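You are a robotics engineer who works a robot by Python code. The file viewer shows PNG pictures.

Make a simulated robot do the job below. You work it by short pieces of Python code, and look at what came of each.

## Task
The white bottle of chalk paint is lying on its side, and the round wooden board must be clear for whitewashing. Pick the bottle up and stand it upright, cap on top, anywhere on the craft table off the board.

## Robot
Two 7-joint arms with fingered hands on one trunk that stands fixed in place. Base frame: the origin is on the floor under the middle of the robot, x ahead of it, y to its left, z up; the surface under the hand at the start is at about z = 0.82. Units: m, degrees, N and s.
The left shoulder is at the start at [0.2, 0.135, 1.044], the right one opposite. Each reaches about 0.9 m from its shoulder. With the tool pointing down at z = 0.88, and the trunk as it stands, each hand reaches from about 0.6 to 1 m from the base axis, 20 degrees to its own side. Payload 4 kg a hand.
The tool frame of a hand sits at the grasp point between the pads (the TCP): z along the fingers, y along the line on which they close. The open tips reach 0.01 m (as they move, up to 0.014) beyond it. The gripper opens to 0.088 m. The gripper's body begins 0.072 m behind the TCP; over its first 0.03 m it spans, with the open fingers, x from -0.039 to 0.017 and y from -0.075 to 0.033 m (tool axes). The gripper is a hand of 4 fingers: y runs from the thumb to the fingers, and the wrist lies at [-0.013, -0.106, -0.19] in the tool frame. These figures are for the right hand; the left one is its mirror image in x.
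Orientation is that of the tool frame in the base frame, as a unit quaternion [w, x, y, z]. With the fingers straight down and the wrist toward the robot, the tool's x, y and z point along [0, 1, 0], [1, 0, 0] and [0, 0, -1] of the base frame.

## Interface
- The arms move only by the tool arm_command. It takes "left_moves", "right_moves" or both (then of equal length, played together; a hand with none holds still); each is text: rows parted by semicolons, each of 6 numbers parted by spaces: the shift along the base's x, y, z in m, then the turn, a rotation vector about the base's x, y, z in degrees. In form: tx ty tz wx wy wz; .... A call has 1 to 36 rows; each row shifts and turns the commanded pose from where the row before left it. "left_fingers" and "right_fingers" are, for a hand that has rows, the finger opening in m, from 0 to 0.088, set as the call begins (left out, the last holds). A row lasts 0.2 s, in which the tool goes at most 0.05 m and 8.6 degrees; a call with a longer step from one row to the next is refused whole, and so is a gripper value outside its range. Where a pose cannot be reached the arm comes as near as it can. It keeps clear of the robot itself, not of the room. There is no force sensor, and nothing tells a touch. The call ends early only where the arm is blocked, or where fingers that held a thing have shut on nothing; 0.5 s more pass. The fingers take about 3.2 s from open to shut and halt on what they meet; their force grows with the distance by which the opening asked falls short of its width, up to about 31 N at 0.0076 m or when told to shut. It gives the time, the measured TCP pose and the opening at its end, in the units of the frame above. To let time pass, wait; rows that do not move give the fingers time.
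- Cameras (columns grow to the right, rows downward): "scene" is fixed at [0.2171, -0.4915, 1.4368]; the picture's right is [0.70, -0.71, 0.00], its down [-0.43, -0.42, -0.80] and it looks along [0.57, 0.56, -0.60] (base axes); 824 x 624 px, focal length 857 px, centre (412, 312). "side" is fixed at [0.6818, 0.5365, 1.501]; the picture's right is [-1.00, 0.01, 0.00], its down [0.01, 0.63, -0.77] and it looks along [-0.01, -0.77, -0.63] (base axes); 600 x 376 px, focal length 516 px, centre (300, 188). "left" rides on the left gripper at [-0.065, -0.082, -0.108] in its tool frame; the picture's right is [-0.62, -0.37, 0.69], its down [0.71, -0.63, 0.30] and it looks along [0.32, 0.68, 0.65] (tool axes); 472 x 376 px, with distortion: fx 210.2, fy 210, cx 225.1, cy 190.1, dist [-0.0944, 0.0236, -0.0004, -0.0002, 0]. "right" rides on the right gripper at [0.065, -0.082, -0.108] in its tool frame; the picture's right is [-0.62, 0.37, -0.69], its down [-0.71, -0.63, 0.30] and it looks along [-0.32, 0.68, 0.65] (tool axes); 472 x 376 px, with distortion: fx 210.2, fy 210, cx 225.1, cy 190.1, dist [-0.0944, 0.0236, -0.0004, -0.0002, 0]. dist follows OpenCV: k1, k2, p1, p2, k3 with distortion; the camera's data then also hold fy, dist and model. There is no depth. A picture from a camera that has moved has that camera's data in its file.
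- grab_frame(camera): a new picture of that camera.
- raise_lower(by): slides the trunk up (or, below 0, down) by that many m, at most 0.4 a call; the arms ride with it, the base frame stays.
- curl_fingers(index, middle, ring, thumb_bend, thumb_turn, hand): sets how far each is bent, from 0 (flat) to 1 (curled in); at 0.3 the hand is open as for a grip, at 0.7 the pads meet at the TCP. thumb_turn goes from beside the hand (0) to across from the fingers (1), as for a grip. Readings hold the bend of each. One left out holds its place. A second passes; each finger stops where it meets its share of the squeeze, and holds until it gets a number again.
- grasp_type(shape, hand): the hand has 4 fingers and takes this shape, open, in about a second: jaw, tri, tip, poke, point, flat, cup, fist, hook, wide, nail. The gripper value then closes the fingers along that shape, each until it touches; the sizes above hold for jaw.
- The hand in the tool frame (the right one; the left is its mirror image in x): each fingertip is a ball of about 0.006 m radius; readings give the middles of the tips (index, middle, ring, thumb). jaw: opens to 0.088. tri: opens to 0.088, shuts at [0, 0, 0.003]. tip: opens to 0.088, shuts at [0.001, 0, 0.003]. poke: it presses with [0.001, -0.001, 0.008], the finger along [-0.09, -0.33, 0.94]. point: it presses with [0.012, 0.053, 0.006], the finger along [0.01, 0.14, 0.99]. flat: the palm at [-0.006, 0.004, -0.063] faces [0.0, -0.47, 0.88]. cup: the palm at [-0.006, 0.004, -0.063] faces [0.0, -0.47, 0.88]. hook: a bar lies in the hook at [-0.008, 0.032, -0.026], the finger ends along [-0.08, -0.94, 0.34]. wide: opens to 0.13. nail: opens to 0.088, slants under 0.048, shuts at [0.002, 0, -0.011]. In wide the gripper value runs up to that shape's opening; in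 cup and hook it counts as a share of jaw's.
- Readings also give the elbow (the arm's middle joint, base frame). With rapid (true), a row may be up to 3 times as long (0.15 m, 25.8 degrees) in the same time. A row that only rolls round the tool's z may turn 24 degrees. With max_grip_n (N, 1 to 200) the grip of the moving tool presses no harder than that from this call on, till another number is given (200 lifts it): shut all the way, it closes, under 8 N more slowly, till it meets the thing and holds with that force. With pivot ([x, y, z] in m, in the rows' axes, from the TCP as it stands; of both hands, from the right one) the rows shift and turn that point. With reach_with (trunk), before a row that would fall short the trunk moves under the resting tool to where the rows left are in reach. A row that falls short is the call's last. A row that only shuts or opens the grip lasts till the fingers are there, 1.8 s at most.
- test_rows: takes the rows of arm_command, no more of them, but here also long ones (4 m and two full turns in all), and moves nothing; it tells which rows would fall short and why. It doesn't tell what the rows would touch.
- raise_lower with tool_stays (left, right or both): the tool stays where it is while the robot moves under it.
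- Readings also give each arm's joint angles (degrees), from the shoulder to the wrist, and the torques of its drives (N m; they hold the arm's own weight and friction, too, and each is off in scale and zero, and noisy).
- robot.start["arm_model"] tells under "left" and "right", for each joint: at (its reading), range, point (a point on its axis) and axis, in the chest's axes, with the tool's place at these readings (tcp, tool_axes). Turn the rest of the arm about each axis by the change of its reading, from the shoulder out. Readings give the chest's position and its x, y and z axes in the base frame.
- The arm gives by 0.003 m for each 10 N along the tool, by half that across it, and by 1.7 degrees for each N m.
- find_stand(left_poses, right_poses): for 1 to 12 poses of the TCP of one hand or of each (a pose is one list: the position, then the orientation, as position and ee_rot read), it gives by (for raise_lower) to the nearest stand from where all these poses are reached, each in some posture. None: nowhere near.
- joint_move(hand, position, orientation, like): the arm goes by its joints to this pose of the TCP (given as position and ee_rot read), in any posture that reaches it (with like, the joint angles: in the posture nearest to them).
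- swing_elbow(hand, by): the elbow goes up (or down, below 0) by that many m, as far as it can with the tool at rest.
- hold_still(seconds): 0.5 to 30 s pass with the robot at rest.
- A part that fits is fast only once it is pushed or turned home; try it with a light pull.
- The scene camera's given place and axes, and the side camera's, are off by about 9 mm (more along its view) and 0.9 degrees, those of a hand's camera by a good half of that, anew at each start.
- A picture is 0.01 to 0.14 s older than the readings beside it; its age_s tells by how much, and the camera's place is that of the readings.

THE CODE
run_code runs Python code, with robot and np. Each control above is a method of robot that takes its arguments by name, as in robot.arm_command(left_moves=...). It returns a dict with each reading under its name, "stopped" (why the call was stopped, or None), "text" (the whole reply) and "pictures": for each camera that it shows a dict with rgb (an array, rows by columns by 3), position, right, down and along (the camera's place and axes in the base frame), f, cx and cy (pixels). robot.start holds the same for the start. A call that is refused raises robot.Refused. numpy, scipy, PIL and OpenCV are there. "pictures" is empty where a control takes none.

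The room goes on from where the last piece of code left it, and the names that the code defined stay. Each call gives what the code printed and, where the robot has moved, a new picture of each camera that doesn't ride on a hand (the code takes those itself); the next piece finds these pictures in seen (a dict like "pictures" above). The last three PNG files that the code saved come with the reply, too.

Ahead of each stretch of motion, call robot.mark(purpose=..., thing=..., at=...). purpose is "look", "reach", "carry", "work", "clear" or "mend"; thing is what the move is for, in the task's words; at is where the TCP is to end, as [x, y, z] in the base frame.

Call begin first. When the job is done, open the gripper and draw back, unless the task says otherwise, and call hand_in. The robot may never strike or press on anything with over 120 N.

Request:
begin()

```text
The code runs in /workdir/runs/start0.
time_s: 0.0
left_position: [0.5616, 0.1769, 1.0398]
left_ee_rot: [0.001, 0.707, 0.707, 0.0]
left_opening: 0.0879
left_shape: jaw
left_bend: [0.3, 0.3, 0.3, 0.3, 0.97]
left_fingertips: [[-0.0054, 0.0492, 0.0018], [0.0089, 0.0498, 0.0031], [0.0238, 0.05, -0.0003], [-0.0001, -0.0506, 0.0008]]
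left_joint angles: [-5.3, -7.6, -16.0, 136.9, 18.6, 14.8, -27.7]
left_joint torques: [0.09, -4.76, 0.34, -5.43, 0.11, -0.43, 0.03]
left_elbow: [0.1889, 0.1465, 1.4059]
right_position: [0.4395, -0.2767, 1.0555]
right_ee_rot: [0.0, 0.707, 0.707, -0.001]
right_opening: 0.0875
right_shape: jaw
right_bend: [0.3, 0.3, 0.3, 0.3, 0.97]
right_fingertips: [[0.005, 0.0497, 0.0018], [-0.0095, 0.0501, 0.0031], [-0.0229, 0.0505, 0.0], [-0.001, -0.0495, 0.0007]]
right_joint angles: [-18.8, -33.6, -47.0, 143.5, -13.6, 27.6, -20.0]
right_joint torques: [-0.1, 3.41, 1.83, -5.44, 0.05, -0.47, -0.07]
right_elbow: [0.0414, -0.2198, 1.3589]
trunk travel left (down, up): [-0.499, 0.271]
chest position: [0.2015, -0.0007, 1.0441]
chest axes: [[1.0, 0.0, -0.0009], [0.0, 1.0, 0.0001], [0.0009, -0.0001, 1.0]]
at 0 s; pictures: scene, side
```

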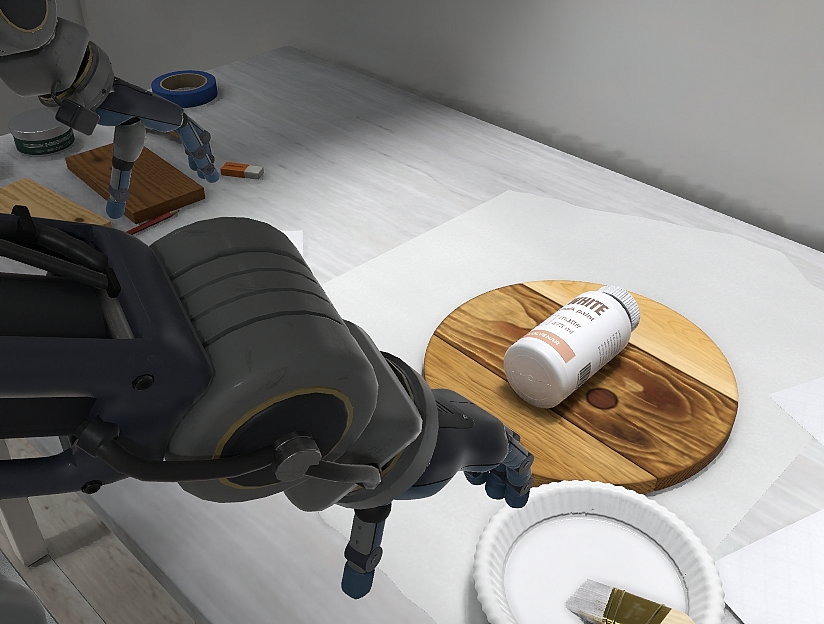

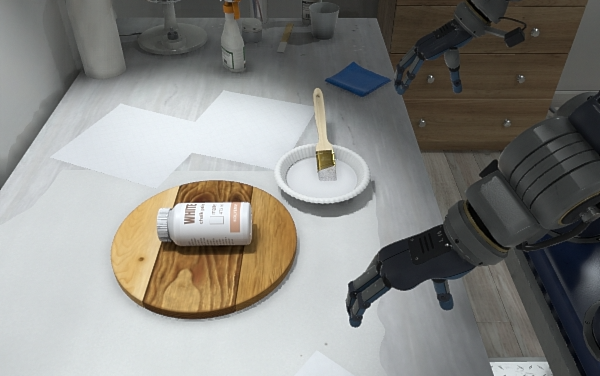

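```python
from PIL import Image
import cv2
S=robot.start
print(S.keys())
P=S['pictures']
for k,c in P.items():
    print(k,{a:b for a,b in c.items() if a!='rgb'})
print(S['arm_model'])
def crop(c,box,s,name):
    im=Image.fromarray(c['rgb']).crop(box); im=im.resize((im.width*s,im.height*s),Image.LANCZOS); im.save(name)
crop(P['scene'],(480,260,680,430),5,'a.png')
crop(P['side'],(140,180,280,270),7,'b.png')
```

```text
dict_keys(['stopped', 'text', 'time_s', 'left_position', 'left_ee_rot', 'left_opening', 'left_shape', 'left_bend', 'left_fingertips', 'left_joint angles', 'left_joint torques', 'left_elbow', 'right_position', 'right_ee_rot', 'right_opening', 'right_shape', 'right_bend', 'right_fingertips', 'right_joint angles', 'right_joint torques', 'right_elbow', 'trunk travel left (down, up)', 'chest position', 'chest axes', 'pictures', 'arm_model'])
scene {'position': array([ 0.2171, -0.4915,  1.4368]), 'right': array([ 0.7044, -0.7098,  0.    ]), 'down': array([-0.4265, -0.4232, -0.7994]), 'along': array([ 0.5674,  0.5631, -0.6008]), 'f': 857.2, 'cx': 412.0, 'cy': 312.0, 'age_s': 0.029}
right {'position': array([ 0.3577, -0.2117,  1.1634]), 'right': array([ 0.3694, -0.6205,  0.6918]), 'down': array([-0.631 , -0.714 , -0.3034]), 'along': array([ 0.6822, -0.3245, -0.6552]), 'f': 210.2, 'cx': 225.1, 'cy': 190.1, 'fy': 210.0, 'dist': array([-0.0944,  0.0236, -0.0004, -0.0002,  0.    ]), 'model': 'radial', 'age_s': 0.032}
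left {'position': array([0.4795, 0.1105, 1.1496]), 'right': array([-0.368 , -0.6205, -0.6925]), 'down': array([-0.6298,  0.7142, -0.3054]), 'along': array([ 0.6841,  0.3237, -0.6536]), 'f': 210.2, 'cx': 225.1, 'cy': 190.1, 'fy': 210.0, 'dist': array([-0.0944,  0.0236, -0.0004, -0.0002,  0.    ]), 'model': 'radial', 'age_s': 0.026}
side {'position': array([0.6818, 0.5365, 1.501 ]), 'right': array([-0.9999,  0.0131,  0.    ]), 'down': array([ 0.0083,  0.6334, -0.7738]), 'along': array([-0.0102, -0.7737, -0.6334]), 'f': 516.5, 'cx': 300.0, 'cy': 188.0, 'age_s': 0.038}
{'left': {'at': [-5.29, -7.62, -15.98, 136.89, 18.56, 14.75, -27.71], 'range': [[-124.0, 124.0], [-84.0, 118.0], [-147.0, 147.0], [2.0, 147.0], [-164.0, 164.0], [-115.0, 115.0], [-172.0, 172.0]], 'point': [[-0.0008, 0.1351, -0.1496], [-0.0009, 0.1351, 0.0004], [-0.0153, 0.1364, 0.1076], [-0.0127, 0.1465, 0.3624], [0.0882, 0.1639, 0.3259], [0.254, 0.1896, 0.1877], [0.2961, 0.1896, 0.1318]], 'axis': [[-0.0009, 0.0001, 1.0], [0.0922, 0.9957, 0.0], [0.1328, -0.0123, -0.9911], [-0.1831, 0.9824, -0.0368], [-0.7626, -0.1184, 0.6359], [-0.3711, 0.8853, -0.2802], [-0.6025, 0.0, 0.7981]], 'slides': [False, False, False, False, False, False, False], 'tcp': [0.36, 0.177, -0.0021], 'tool_axes': [[0.0, 1.0, 0.0], [1.0, 0.0, 0.0009], [0.0009, 0.0, -1.0]]}, 'right': {'at': [-18.85, -33.6, -47.02, 143.51, -13.57, 27.63, -20.03], 'range': [[-124.0, 124.0], [-84.0, 118.0], [-147.0, 147.0], [2.0, 147.0], [-164.0, 164.0], [-115.0, 115.0], [-172.0, 172.0]], 'point': [[-0.0008, -0.1349, -0.1495], [-0.0009, -0.1349, 0.0005], [-0.0576, -0.1542, 0.0905], [-0.1613, -0.2181, 0.3145], [-0.0597, -0.2534, 0.2986], [0.1319, -0.288, 0.202], [0.1741, -0.288, 0.1461]], 'axis': [[0.0009, -0.0001, -1.0], [-0.3231, 0.9464, -0.0004], [-0.5245, -0.1787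, 0.8325], [0.356, 0.8421, 0.4051], [0.8816, -0.1589, -0.4445], [0.2733, 0.9395, 0.2062], [0.6025, -0.0001, -0.7981]], 'slides': [False, False, False, False, False, False, False], 'tcp': [0.238, -0.2754, 0.0123], 'tool_axes': [[0.0, 1.0, -0.0001], [1.0, 0.0, 0.0009], [0.0009, -0.0001, -1.0]]}}
at 0 s; pictures: a.png, b.png
```

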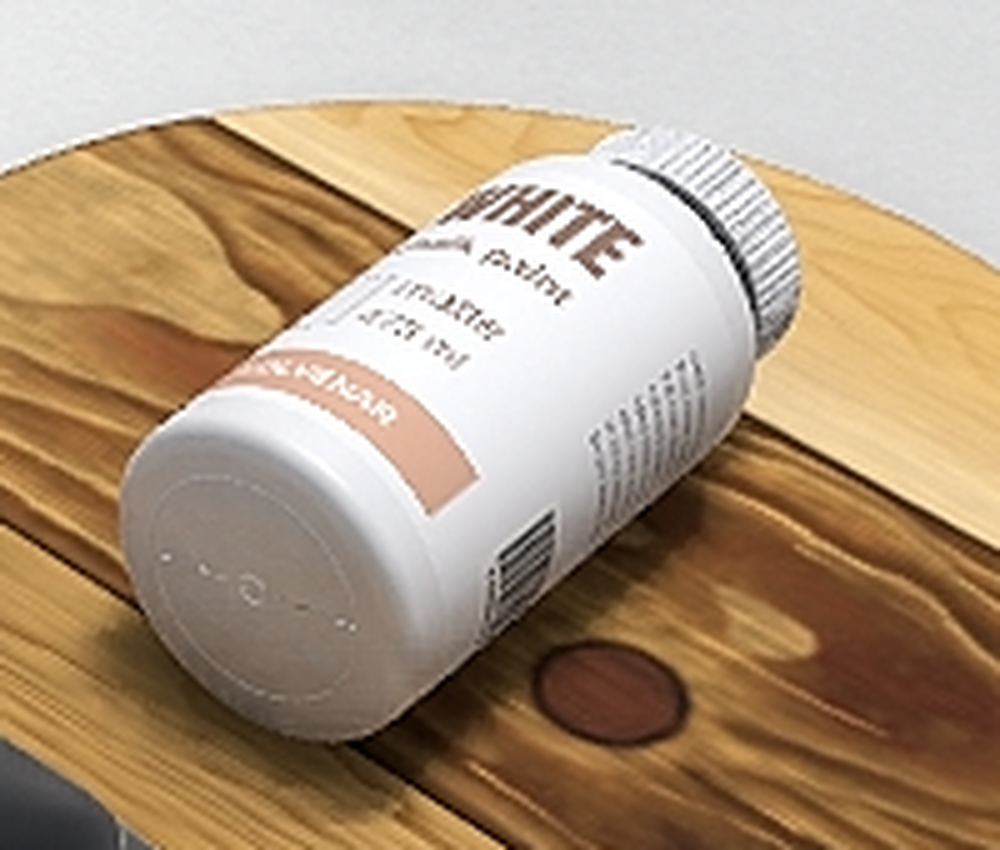

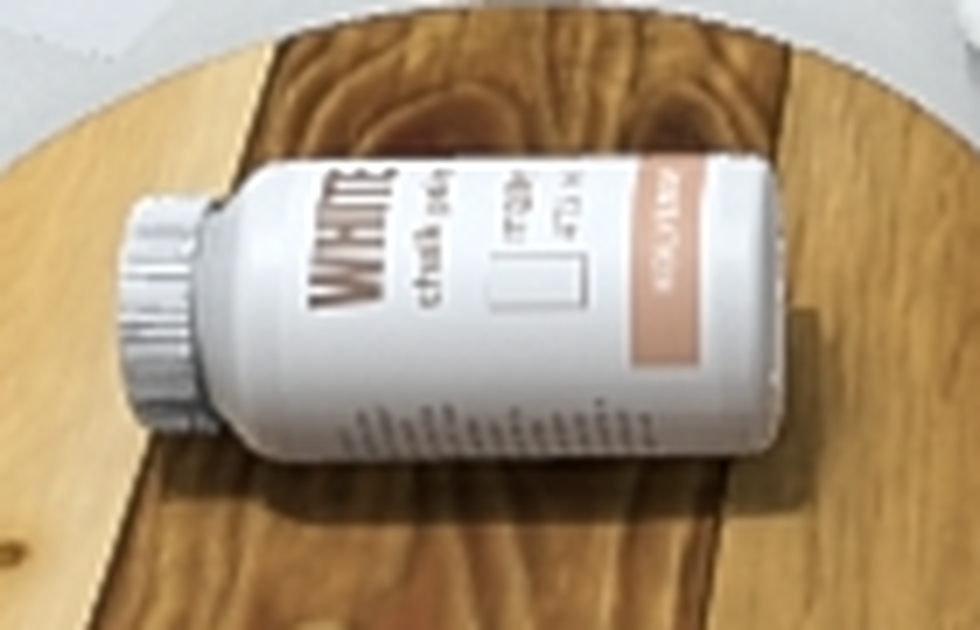

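```python
def ray(c,u,v):
    if 'dist' in c:
        K=np.array([[c['f'],0,c['cx']],[0,c['fy'],c['cy']],[0,0,1]])
        x,y=cv2.undistortPoints(np.array([[[u,v]]],float),K,np.array(c['dist']))[0,0]
    else:
        x,y=(u-c['cx'])/c['f'],(v-c['cy'])/c['f']
    d=x*np.array(c['right'])+y*np.array(c['down'])+np.array(c['along'])
    return np.array(c['position']),d/np.linalg.norm(d)
def onz(c,u,v,z):
    p,d=ray(c,u,v); return p+d*(z-p[2])/d[2]
def tri(*obs):
    A=np.zeros((3,3));b=np.zeros(3);R=[]
    for c,u,v in obs:
        p,d=ray(c,u,v);M=np.eye(3)-np.outer(d,d);A+=M;b+=M@p;R.append((M,p))
    x=np.linalg.solve(A,b)
    return x,[round(float(np.linalg.norm(M@(x-p))),4) for M,p in R]
def proj(c,X):
    X=np.atleast_2d(X)-np.array(c['position'])
    x=X@np.array(c['right']);y=X@np.array(c['down']);z=X@np.array(c['along'])
    x=x/z;y=y/z
    if 'dist' in c:
        k1,k2,p1,p2,k3=c['dist'];r=x*x+y*y;g=1+k1*r+k2*r*r
        x,y=x*g+2*p1*x*y+p2*(r+2*x*x),y*g+p1*(r+2*y*y)+2*p2*x*y
    return np.stack([c['cx']+c['f']*x,c['cy']+c.get('fy',c['f'])*y],1)
np.set_printoptions(precision=4,suppress=True)
sc,sd=P['scene'],P['side']
print('bottom ctr',tri((sc,480+250/5,260+590/5),(sd,140+780/7,180+305/7)))
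print('cap ctr',tri((sc,480+700/5,260+240/5),(sd,140+140/7,180+312/7)))
print('W',tri((sc,480+445/5,260+205/5),(sd,140+345/7,180+305/7)))
print('seam far right',tri((sc,737,402),(sd,140+277/7,180+42/7)))
print('seam near right',tri((sc,657,478),(sd,140+790/7,180+45/7)))
print('seam far left',tri((sc,522,283),(sd,143,303)))
print('seam near left',tri((sc,433,335),(sd,236,306)))
crop(P['left'],(0,0,472,376),2,'a.png');crop(P['right'],(0,0,472,376),2,'b.png');crop(P['side'],(0,0,600,376),2,'c.png')
```

```text
bottom ctr (array([ 0.7557, -0.1255,  0.8764]), [0.0034, 0.0034])
cap ctr (array([ 0.9154, -0.1234,  0.8777]), [0.0034, 0.0034])
W (array([ 0.8558, -0.0959,  0.9045]), [0.0042, 0.0042])
seam far right (array([ 0.9112, -0.2746,  0.8406]), [0.0045, 0.0045])
seam near right (array([ 0.7634, -0.2725,  0.8405]), [0.0039, 0.0039])
seam far left (array([0.9219, 0.0157, 0.8388]), [0.003, 0.003])
seam near left (array([0.7733, 0.0228, 0.8378]), [0.0036, 0.0036])
at 0 s; pictures: a.png, b.png, c.png
```

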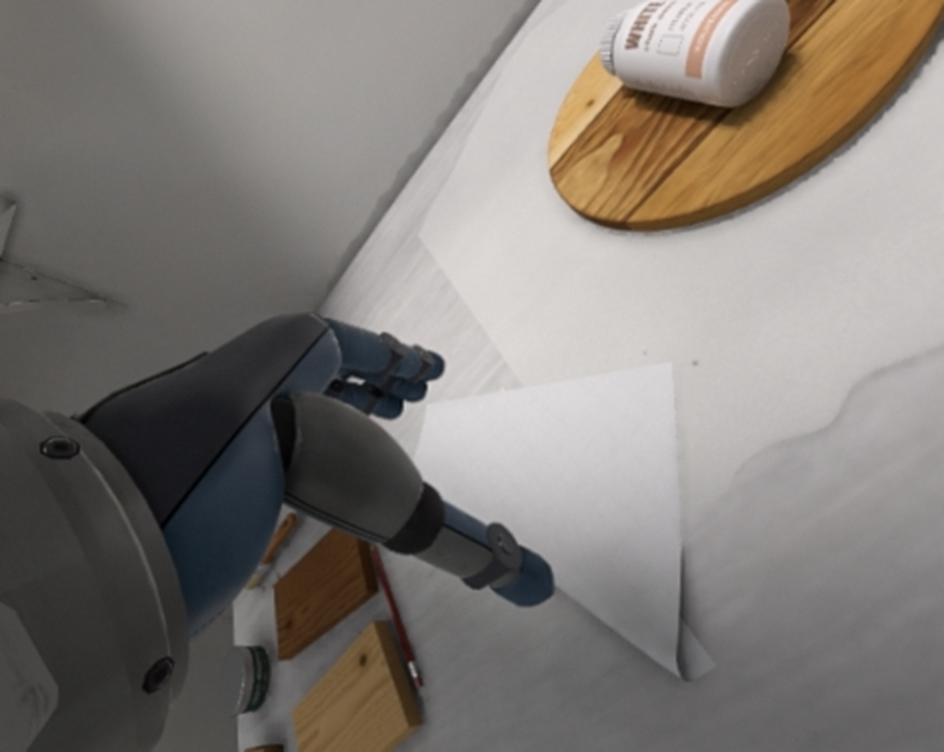

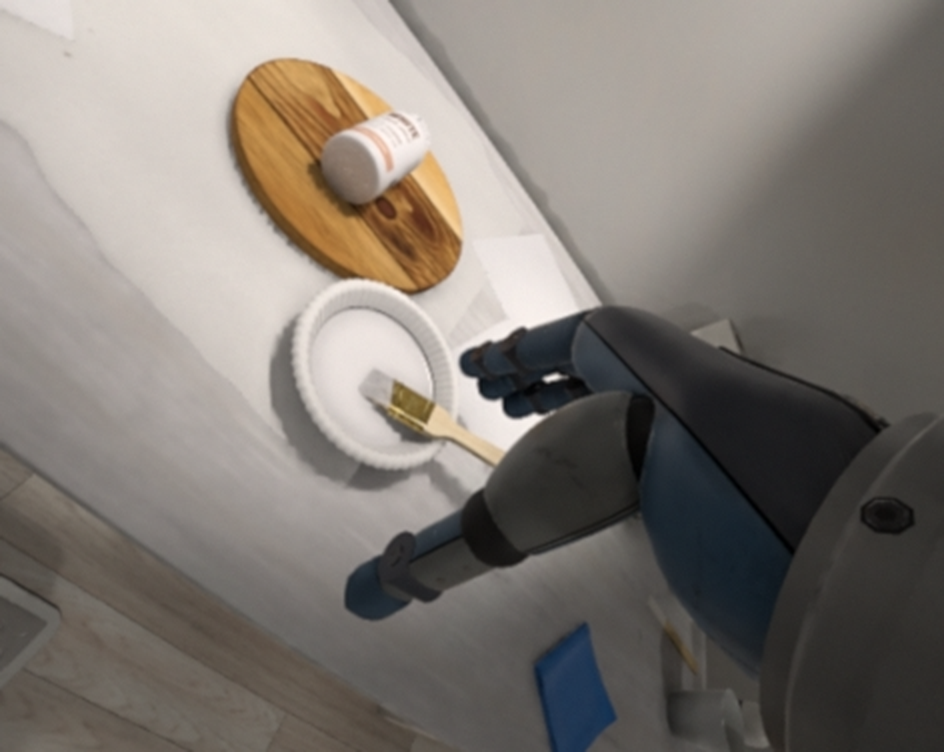

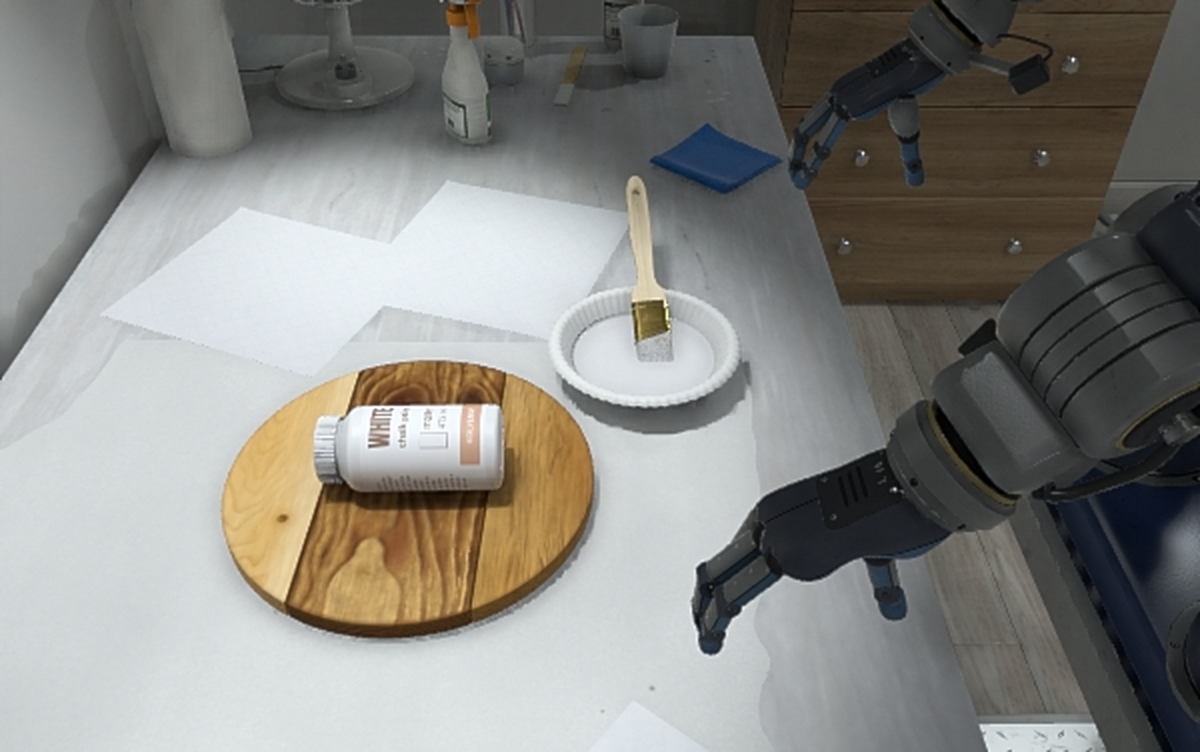

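```python
from scipy.spatial.transform import Rotation as Rot
def Rq(q): return Rot.from_quat([q[1],q[2],q[3],q[0]]).as_matrix()
def qR(R):
    q=Rot.from_matrix(R).as_quat(); return [float(q[3]),float(q[0]),float(q[1]),float(q[2])]
def tips(r,h):
    return np.array(r[h+'_position'])+np.array(r[h+'_fingertips'])@Rq(r[h+'_ee_rot']).T
def show(c,pts,box,s,name=None):
    im=Image.fromarray(c['rgb']).crop(box); im=np.array(im.resize((im.width*s,im.height*s),Image.LANCZOS))
    if len(pts):
      for u,v in proj(c,np.array(pts)):
        if abs(u)<5000 and abs(v)<5000: cv2.circle(im,(int((u-box[0])*s),int((v-box[1])*s)),2,(255,0,0),-1)
    if name: Image.fromarray(im).save(name)
    return im
T=np.vstack([tips(S,'left'),tips(S,'right')])
show(sc,T,(0,0,824,624),2,'a.png');show(sd,T,(300,0,600,376),4,'b.png');show(P['right'],T,(90,10,300,320),4,'c.png')
for n,(u,v) in dict(papercorner=(318,351),speck=(326,344),speck2=(301,355),edge1=(378,20),edge2=(490,370)).items(): print(n,onz(sd,u,v,0.82))
for u,v in [(111,255),(297,240),(205,180),(195,313)]: print(onz(sd,u,v,0.839))
for u,v in [(275,173),(370,173),(322,144),(322,202)]: print('dish',onz(sd,u,v,0.855))
```

```text
papercorner [0.6489 0.0916 0.82  ]
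speck [0.6362 0.0796 0.82  ]
speck2 [0.6745 0.0981 0.82  ]
edge1 [ 0.3894 -1.2079  0.82  ]
edge2 [0.3999 0.1264 0.82  ]
[ 1.0037 -0.0917  0.839 ]
[ 0.6785 -0.1243  0.839 ]
[ 0.8667 -0.3007  0.839 ]
[0.8392 0.0339 0.839 ]
dish [ 0.7219 -0.3017  0.855 ]
dish [ 0.5275 -0.2992  0.855 ]
dish [ 0.6209 -0.405   0.855 ]
dish [ 0.6299 -0.2098  0.855 ]
at 0 s; pictures: a.png, b.png, c.png
```

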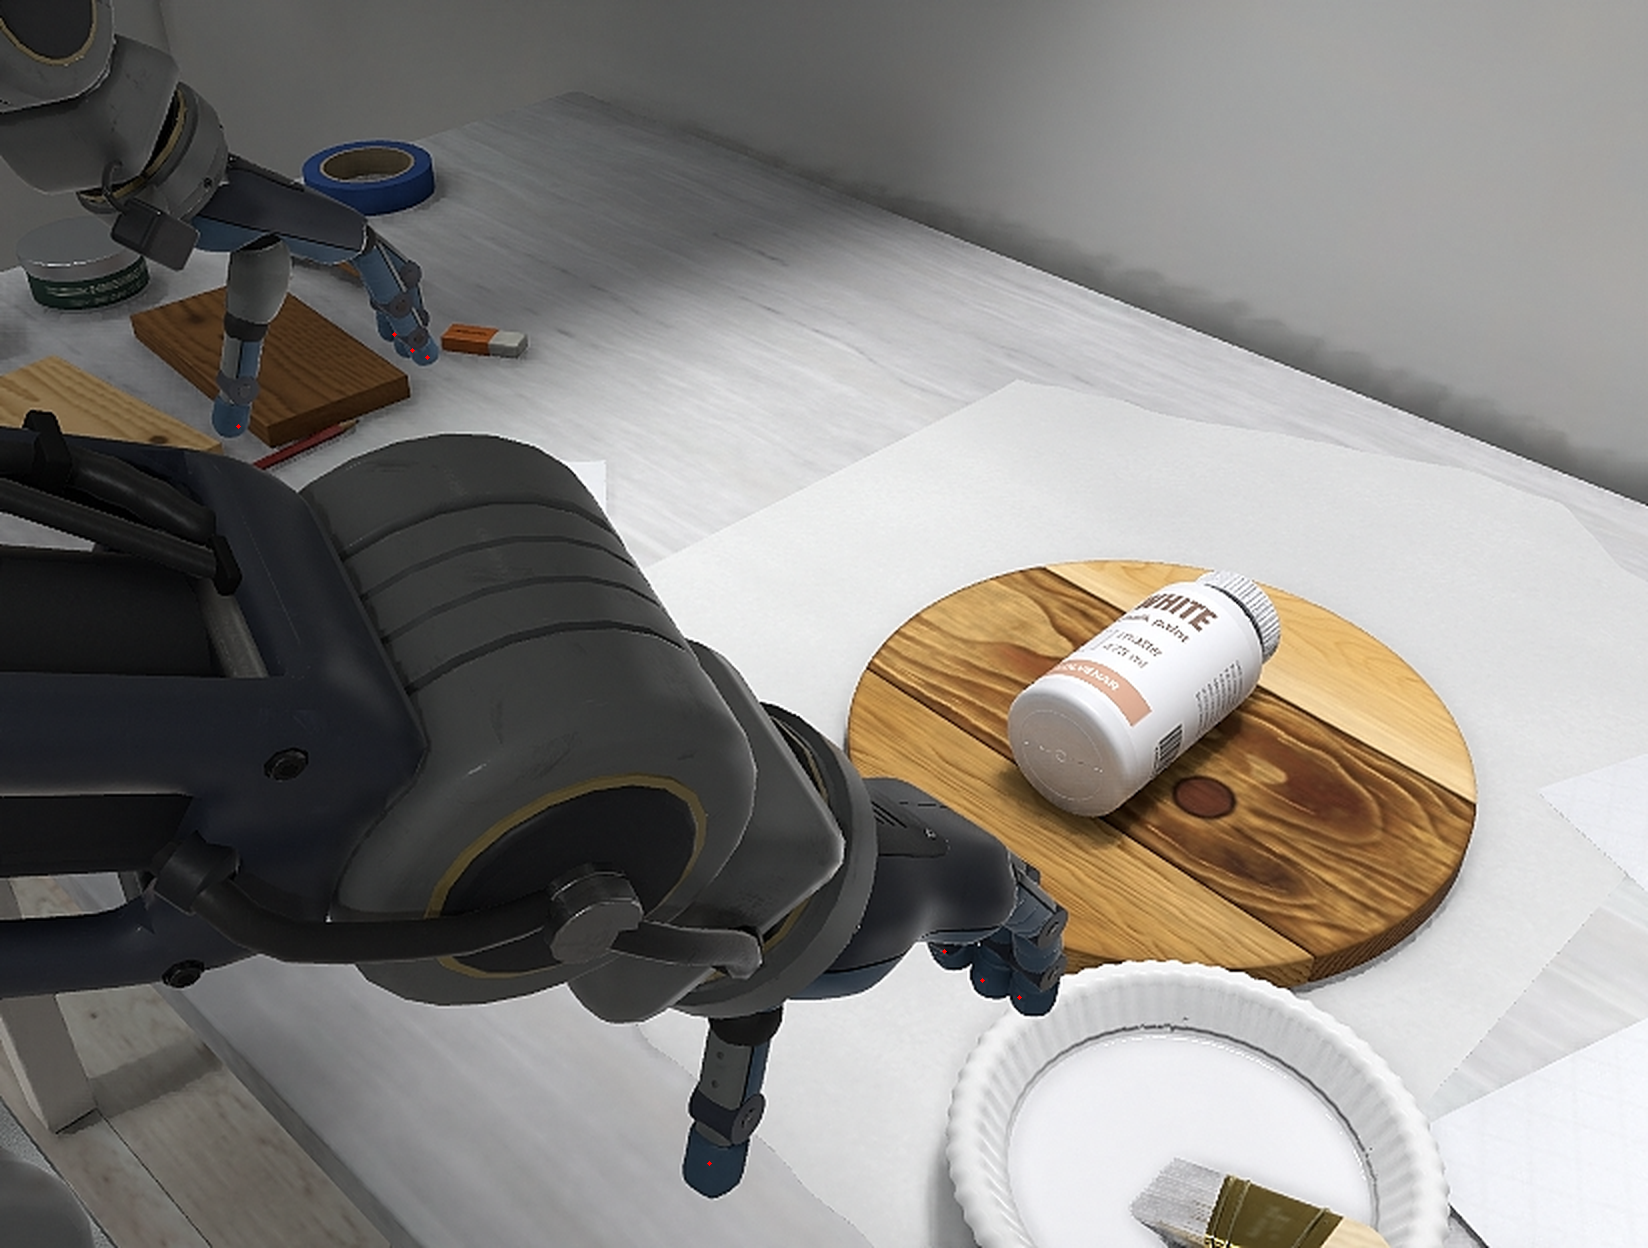

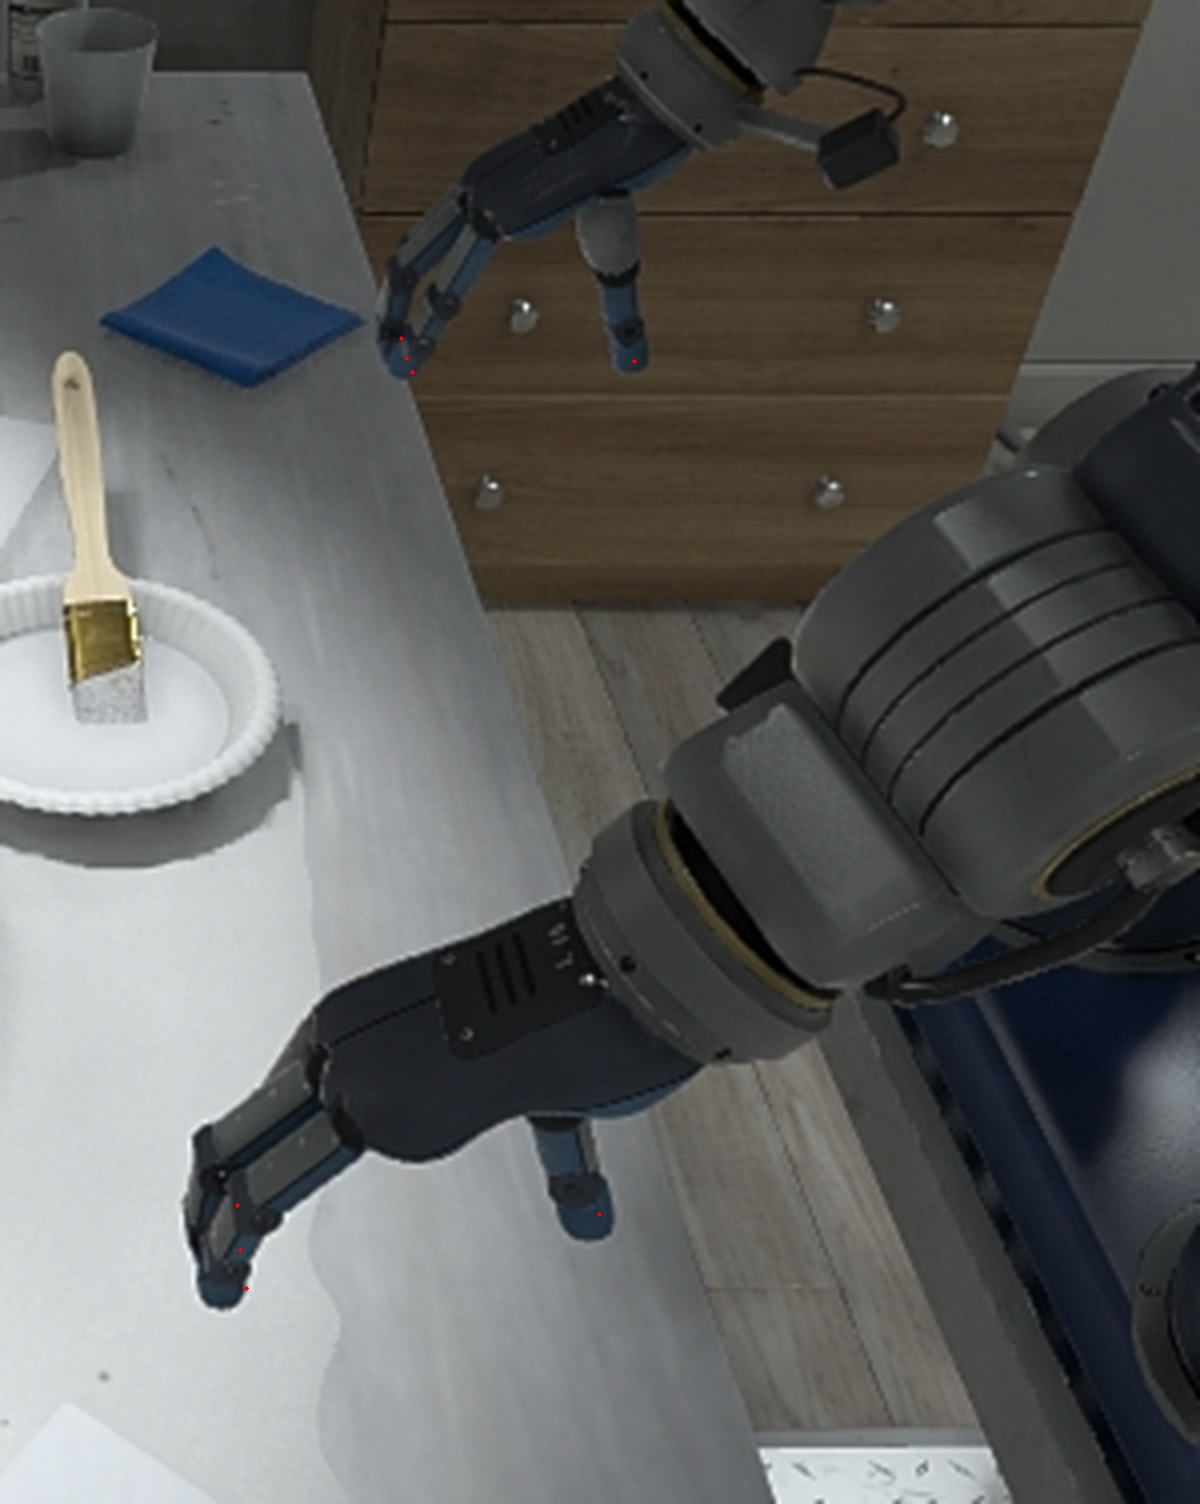

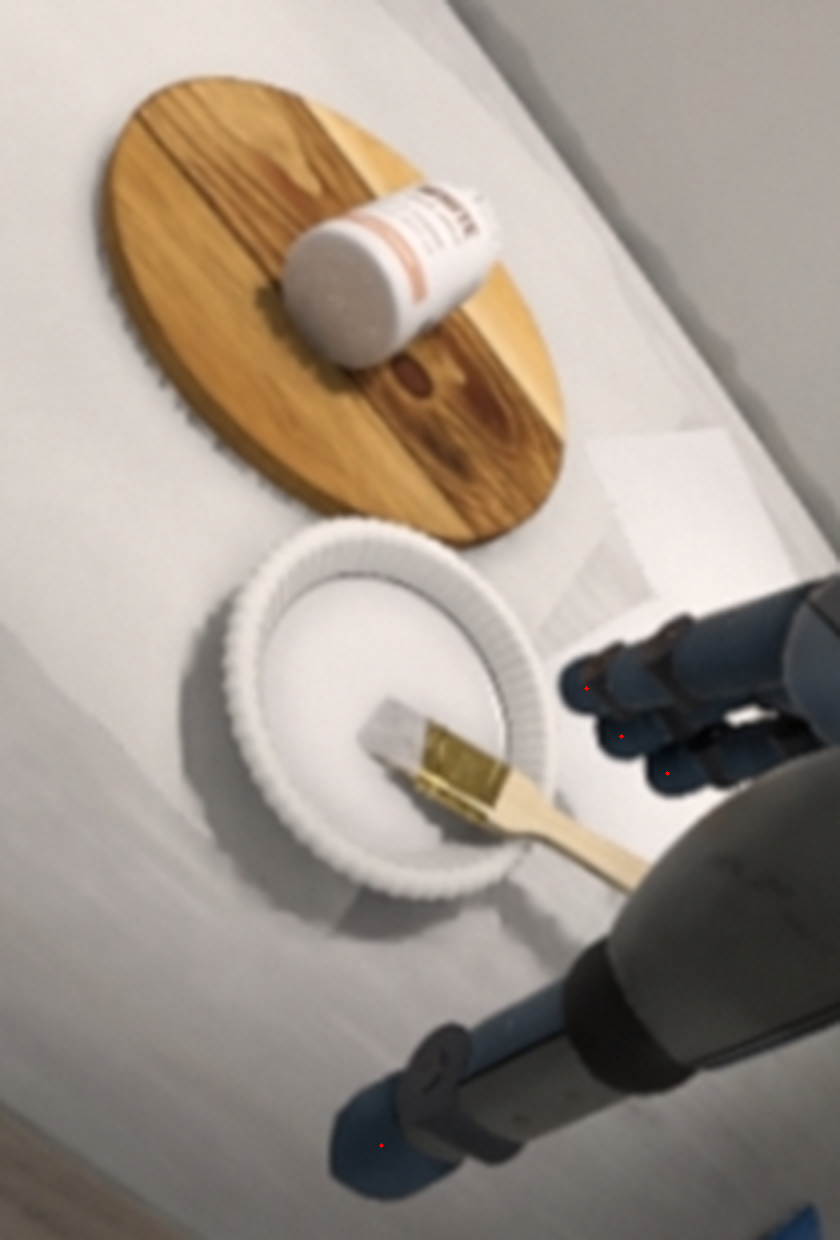

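```python
from scipy.optimize import least_squares
def adj(c,p):
    c=dict(c); A=np.stack([c['right'],c['down'],c['along']],1)
    c['position']=np.array(c['position'])+A@p[:3]
    A=A@Rot.from_rotvec(p[3:]).as_matrix(); c['right'],c['down'],c['along']=A.T
    return c
names=['scene','side','left','right']
r4=lambda u,v:(90+u/4,10+v/4); h=lambda u,v:(u/2,v/2); s4=lambda u,v:(300+u/4,v/4); s7=lambda u,v:(140+u/7,180+v/7); c5=lambda u,v:(480+u/5,260+v/5)
feat={
'FR':dict(scene=h(1476,805),side=s7(277,42),right=r4(563,443)),
'NR':dict(scene=h(1312,955),side=s7(790,45),right=r4(473,530)),
'FL':dict(scene=h(1044,566),side=h(286,602),right=r4(303,98),left=h(551,167)),
'NL':dict(scene=h(868,668),side=h(471,611),right=r4(138,113),left=h(626,222)),
'knot':dict(scene=c5(610,693),right=r4(412,377)),
'bot':dict(scene=c5(250,590),right=r4(338,307)),
'knot2':dict(side=s7(8,552),left=h(590,102)),
'speck':dict(side=s4(104,1376),left=h(695,363)),
'speck2':dict(side=s4(4,1422),left=h(645,353)),
'pc':dict(side=s4(71,1403),left=h(671,363)),
'pc2':dict(scene=h(1540,793),side=h(311,376),right=r4(587,438)),
'pc3':dict(scene=h(1018,380),left=h(420,236)),
}
TL,TR=tips(S,'left'),tips(S,'right')
known=[(TL[3],dict(scene=h(231,421),side=s4(585,1215))),(TR[3],dict(scene=h(712,1170),side=s4(630,358),right=r4(385,1143))),(TR[2],dict(scene=h(1034,994),right=r4(671,773))),(TL[0],dict(scene=h(424,351))),(TL[2],dict(side=s4(222,1285))),(TR[0],dict(right=r4(586,686)))]
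fk_=list(feat)
X0=np.array([tri(*[(P[k],*uv) for k,uv in feat[f].items()])[0] for f in fk_])
def res(x):
    C={n:adj(P[n],x[6*i:6*i+6]) for i,n in enumerate(names)};r=[]
    for i,n in enumerate(names):
        k=1 if i<2 else .55
        r+=list(x[6*i:6*i+3]/(np.array([.005,.005,.008])*k))+list(x[6*i+3:6*i+6]/(np.radians(.6)*k))
    X=x[24:].reshape(-1,3)
    for f,p in zip(fk_,X):
        for k,uv in feat[f].items(): r+=list((proj(C[k],p)[0]-uv)/.7)
    for p,o in known:
        for k,uv in o.items(): r+=list((proj(C[k],p)[0]-uv)/2.5)
    zb=X[[0,1,2,3,4,6],2]; r+=list((zb-zb.mean())/.0007)
    zt=X[7:,2]; r+=list((zt-zt.mean())/.0007)
    return np.array(r)
o=least_squares(res,np.r_[np.zeros(24),X0.ravel()],x_scale=.01)
print(o.cost); CP={n:o.x[6*i:6*i+6] for i,n in enumerate(names)}; print(CP)
for f,p in zip(fk_,o.x[24:].reshape(-1,3)): print(f,p)
C={n:adj(P[n],CP[n]) for n in names}
zc=o.x[24:].reshape(-1,3)[5,2]
for u,v in [(300,158),(300,462),(730,153),(730,457),(783,305),(125,312)]: print(onz(C['side'],*s7(u,v),zc))

AM=S['arm_model']['right']; chest=np.array(S['chest position'])
def FK(q,dz=0):
    R=np.eye(3);t=np.zeros(3);pts=[];ax=[]
    for i in range(7):
        p=np.array(AM['point'][i]);a=np.array(AM['axis'][i]);a=a/np.linalg.norm(a)
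        pts.append(R@p+t+chest+[0,0,dz]);ax.append(R@a)
        Ri=Rot.from_rotvec(a*np.radians(q[i]-AM['at'][i])).as_matrix()
        t=t+R@(p-Ri@p);R=R@Ri
    return R@np.array(AM['tcp'])+t+chest+[0,0,dz],R@np.array(AM['tool_axes']).T,np.array(pts),np.array(ax)
lo,hi=np.array(AM['range']).T
def IK(p,R,q0):
    def f(q):
        a,b,_,_=FK(q); return np.r_[(a-p)*1000,Rot.from_matrix(b@R.T).as_rotvec()*300,(q-q0)*.02]
    s=least_squares(f,np.clip(q0,lo+.1,hi-.1),bounds=(lo,hi)); return s.x,np.linalg.norm(s.fun[:6])
Rx=lambda a:Rot.from_euler('x',a,degrees=True).as_matrix();Ry=lambda a:Rot.from_euler('y',a,degrees=True).as_matrix();Rz=lambda a:Rot.from_euler('z',a,degrees=True).as_matrix()
R0=np.diag([1.,-1,-1])
for t in (0,8,12,16):
    Rg=Ry(t)@R0
    q,e=IK(np.array([.835,-.125,.868]),Rg,np.array(AM['at']));print(t,q.round(),round(e,1),FK(q)[2][3],robot.find_stand(right_poses=[[.835,-.125,.868]+qR(Rg),[.835,-.125,.96]+qR(Rg)])['text'])
```

```text
17.603673693054994
{'scene': array([-0.0049,  0.0005,  0.0079, -0.0019,  0.006 , -0.003 ]), 'side': array([ 0.0017, -0.0013,  0.0061, -0.0079,  0.0034, -0.0064]), 'left': array([ 0.0002,  0.0001, -0.0068,  0.0016, -0.0023, -0.0022]), 'right': array([ 0.0007, -0.0004, -0.0034,  0.0003, -0.0062,  0.0018])}
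FR [ 0.9082 -0.2728  0.8359]
NR [ 0.7611 -0.2682  0.8363]
FL [0.9175 0.0137 0.8363]
NL [0.7713 0.0229 0.8357]
knot [ 0.8148 -0.172   0.8361]
bot [ 0.7504 -0.1255  0.8749]
knot2 [ 0.9407 -0.0747  0.8362]
speck [0.6309 0.083  0.8194]
speck2 [0.6686 0.1023 0.8193]
pc [0.6443 0.0947 0.8195]
pc2 [ 0.9611 -0.2861  0.8192]
pc3 [1.1092 0.191  0.8193]
[ 0.8806 -0.1774  0.8749]
[ 0.8629 -0.0684  0.8749]
[ 0.769  -0.179   0.8749]
[ 0.7612 -0.0695  0.8749]
[ 0.7518 -0.1216  0.8749]
[ 0.9145 -0.1198  0.8749]
0 [-30.  70. -47.  57.   7.  67.  94.] 0.0 [0.5147 0.0136 1.1461] by: 0.0
8 [-24.  74. -43.  44.   5.  80.  91.] 0.1 [ 0.5334 -0.0142  1.1205] by: None
12 [-21.  77. -42.  34.   4.  88.  89.] 0.1 [ 0.5436 -0.0328  1.0998] by: None
16 [-14.  84. -38.  15.   2. 101.  88.] 0.7 [ 0.5565 -0.0687  1.0563] by: None
at 0 s; pictures: scene, side
```

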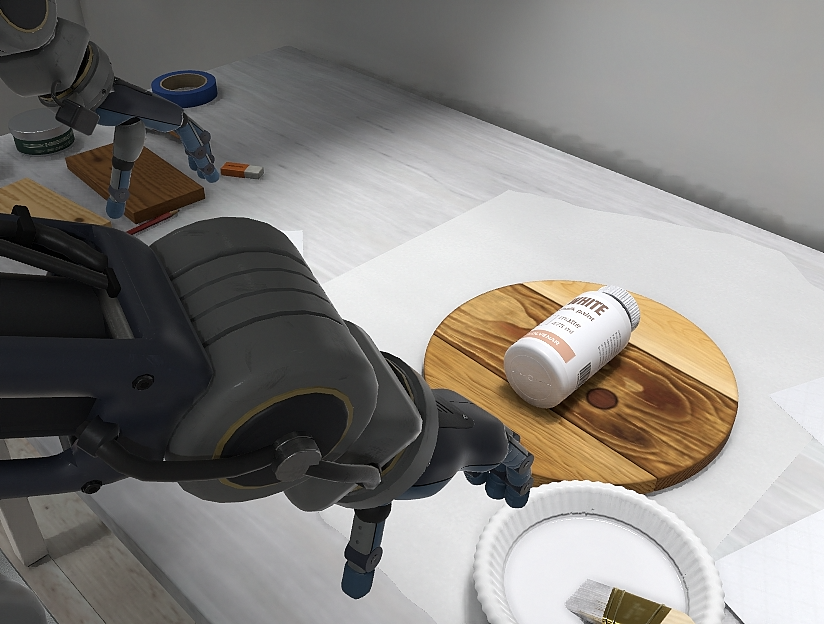

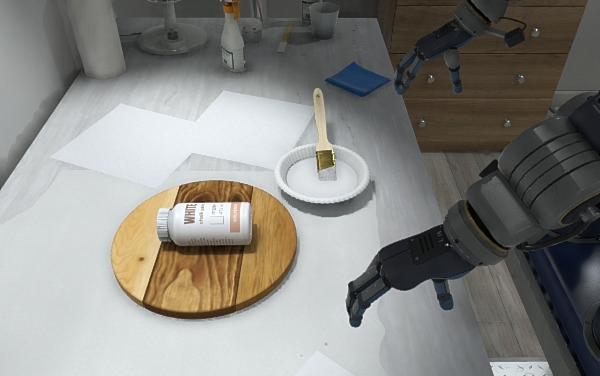

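```python
def rows_from(poses,p,R):
    out=[]
    for p2,R2 in poses:
        out.append(np.r_[np.array(p2)-p,Rot.from_matrix(R2@R.T).as_rotvec(degrees=True)]);p,R=np.array(p2),R2
    return np.array(out)
txt=lambda rows:'; '.join(' '.join('%.5f'%v for v in r) for r in rows)
p0=np.array(S['right_position']);Rs=Rq(S['right_ee_rot'])
for t in (0,5,8,12):
  for roll in (0,8):
    Rg=Rx(roll)@Ry(t)@R0
    g=np.array([.832,-.124,.866])
    Rp=Rz(55)@Ry(-90)@Ry(t)@R0
    poses=[(g+[-.02,0,.08],Rg),(g,Rg),(g+[-.01,0,.05],Rg),([.70,.07,.95],Rp),([.70,.07,.90],Rp)]
    r=robot.test_rows(right_moves=txt(rows_from(poses,p0,Rs)))
    print(t,roll,'wrist',g+Rg@[-.013,-.106,-.19],r['text'])
```

```text
0 0 wrist [ 0.819 -0.018  1.056] every row is in reach
right fingertips at the last pose, as now bent (base frame): [[0.741, 0.045, 0.905], [0.742, 0.045, 0.891], [0.74, 0.042, 0.877], [0.659, 0.101, 0.9]]
0 8 wrist [ 0.819  -0.0455  1.0689] every row is in reach
right fingertips at the last pose, as now bent (base frame): [[0.741, 0.045, 0.905], [0.742, 0.045, 0.891], [0.74, 0.042, 0.877], [0.659, 0.101, 0.9]]
5 0 wrist [ 0.8356 -0.018   1.0564] right hand would fall short: row 5 (row 5: the arm would meet the other arm; short by 0.02 m and 0.0 degrees; another posture of the arm reaches the last pose; with reach_with the robot looks for a place from which the rows are in reach)
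right fingertips at the last pose, as now bent (base frame): [[0.741, 0.045, 0.905], [0.742, 0.044, 0.891], [0.739, 0.041, 0.877], [0.659, 0.101, 0.9]]
5 8 wrist [ 0.8356 -0.0455  1.0693] every row is in reach
right fingertips at the last pose, as now bent (base frame): [[0.741, 0.045, 0.905], [0.742, 0.044, 0.891], [0.739, 0.041, 0.877], [0.659, 0.101, 0.9]]
8 0 wrist [ 0.8456 -0.018   1.056 ] right hand would fall short: row 5 (row 5: the arm would meet the other arm; short by 0.01 m and 0.0 degrees; another posture of the arm reaches the last pose; with reach_with the robot looks for a place from which the rows are in reach)
right fingertips at the last pose, as now bent (base frame): [[0.741, 0.045, 0.905], [0.741, 0.044, 0.891], [0.739, 0.04, 0.878], [0.659, 0.101, 0.9]]
8 8 wrist [ 0.8456 -0.0455  1.0689] every row is in reach
right fingertips at the last pose, as now bent (base frame): [[0.741, 0.045, 0.905], [0.741, 0.044, 0.891], [0.739, 0.04, 0.878], [0.659, 0.101, 0.9]]
12 0 wrist [ 0.8588 -0.018   1.0546] every row is in reach
right fingertips at the last pose, as now bent (base frame): [[0.741, 0.045, 0.905], [0.741, 0.043, 0.891], [0.738, 0.039, 0.878], [0.659, 0.101, 0.9]]
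12 8 wrist [ 0.8588 -0.0453  1.0675] every row is in reach
right fingertips at the last pose, as now bent (base frame): [[0.741, 0.045, 0.905], [0.741, 0.043, 0.891], [0.738, 0.039, 0.878], [0.659, 0.101, 0.9]]
at 0 s; pictures: scene, side
```

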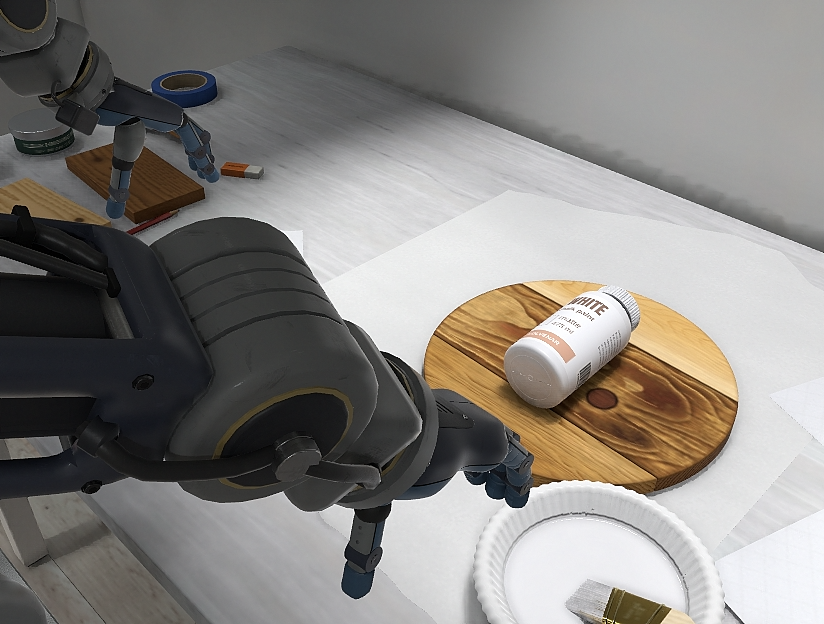

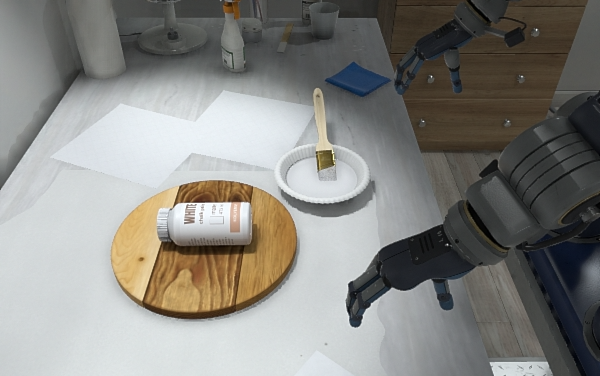

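```python
from scipy.spatial.transform import Slerp
def slerp(Ra,Rb,s): return Rot.from_rotvec(Rot.from_matrix(Rb@Ra.T).as_rotvec()*s).as_matrix()@Ra
def track(poses,p,R,q):
    out=[]
    for p2,R2 in poses:
        p2=np.array(p2)
        for s in np.linspace(0,1,13)[1:]:
            q,e=IK(p+(p2-p)*s,slerp(R,R2,s),q)
        p,R=p2,R2;out.append(q)
    return out
t=10;roll=4
Rg=Rx(roll)@Ry(t)@R0; g=np.array([.830,-.124,.864])
bc=np.array([.838,-.125])
for xy,az in [((.66,.04),55),((.66,.04),70),((.72,.10),60),((.72,.10),75),((.78,.13),60),((.78,.13),45),((.85,.14),50)]:
    Rp=Rz(az)@Ry(-90)@Ry(t)@R0
    pp=np.array([*xy,.898]); back=pp-Rp[:,2]*.08+[0,0,.02]
    poses=[(g+[-.01,0,.085],Rg),(g,Rg),(g+[-.01,0,.05],Rg),(pp+[0,0,.045],Rp),(pp,Rp),(back,Rp)]
    r=robot.test_rows(right_moves=txt(rows_from(poses,p0,Rs)))
    qs=track(poses,p0,Rs,np.array(AM['at']))
    _,_,pts,ax=FK(qs[4])
    print(xy,az,'gap',round(np.linalg.norm(pp[:2]-bc)-.164-.038,3),r['text'].split('\n')[0],'\n  ',qs[1].round(),qs[4].round(),'elbow',pts[3],'wrist',pts[5],ax[5])
```

```text
(0.66, 0.04) 55 gap 0.041 right hand would fall short: row 6 (row 6: joint 4 at its end (1 is at the shoulder); short by 0.043 m and 0.0 degrees; the last pose is in reach with the trunk moved by 0.1 m; with reach_with the robot looks for a place from which the rows are in reach) 
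   [-12.  68.  -8.  44. -24.  83. 101.] [-56.  64. -40. 140.  10. -91. 122.] elbow [0.4084 0.1306 1.1758] wrist [ 0.4648 -0.0541  0.9185] [-0.319   0.7223 -0.6136]
(0.66, 0.04) 70 gap 0.041 every row is in reach 
   [-12.  68.  -8.  44. -24.  83. 101.] [-26.  54. -20. 137. -20. -96.  96.] elbow [ 0.4879 -0.0119  1.2274] wrist [ 0.4958 -0.1015  0.9185] [-0.551   0.8085 -0.2065]
(0.72, 0.1) 60 gap 0.052 every row is in reach 
   [-12.  68.  -8.  44. -24.  83. 101.] [-54.  62. -38. 126.   5. -79. 117.] elbow [0.415  0.1188 1.188 ] wrist [ 0.5337 -0.0108  0.9185] [-0.3915  0.7437 -0.5418]
(0.72, 0.1) 75 gap 0.052 every row is in reach 
   [-12.  68.  -8.  44. -24.  83. 101.] [-23.  54. -12. 122. -23. -81.  95.] elbow [ 0.4909 -0.0214  1.2289] wrist [ 0.5687 -0.0552  0.9185] [-0.6196  0.7612 -0.1916]
(0.78, 0.13) 60 gap 0.06 every row is in reach 
   [-12.  68.  -8.  44. -24.  83. 101.] [-52.  64. -38. 112.   4. -68. 117.] elbow [0.426  0.116  1.1755] wrist [0.5937 0.0192 0.9185] [-0.391   0.7414 -0.5454]
(0.78, 0.13) 45 gap 0.06 right hand would fall short: row 4, 5, 6 (row 4: joint 5, 7 at its end (1 is at the shoulder); short by 0.035 m and 13.0 degrees; another posture of the arm reaches the last pose; with reach_with the robot looks for a place from which the rows are in reach) 
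   [-12.  68.  -8.  44. -24.  83. 101.] [-76.  85. -64. 112.  21. -45. 145.] elbow [0.3175 0.2069 1.0621] wrist [0.5714 0.0712 0.9185] [-0.1845  0.4706 -0.8628]
(0.85, 0.14) 50 gap 0.063 every row is in reach 
   [-12.  68.  -8.  44. -24.  83. 101.] [-61.  78. -55.  97.  16. -47. 132.] elbow [0.3998 0.1622 1.0987] wrist [0.6473 0.0632 0.9185] [-0.2461  0.6279 -0.7384]
at 0 s; pictures: scene, side
```

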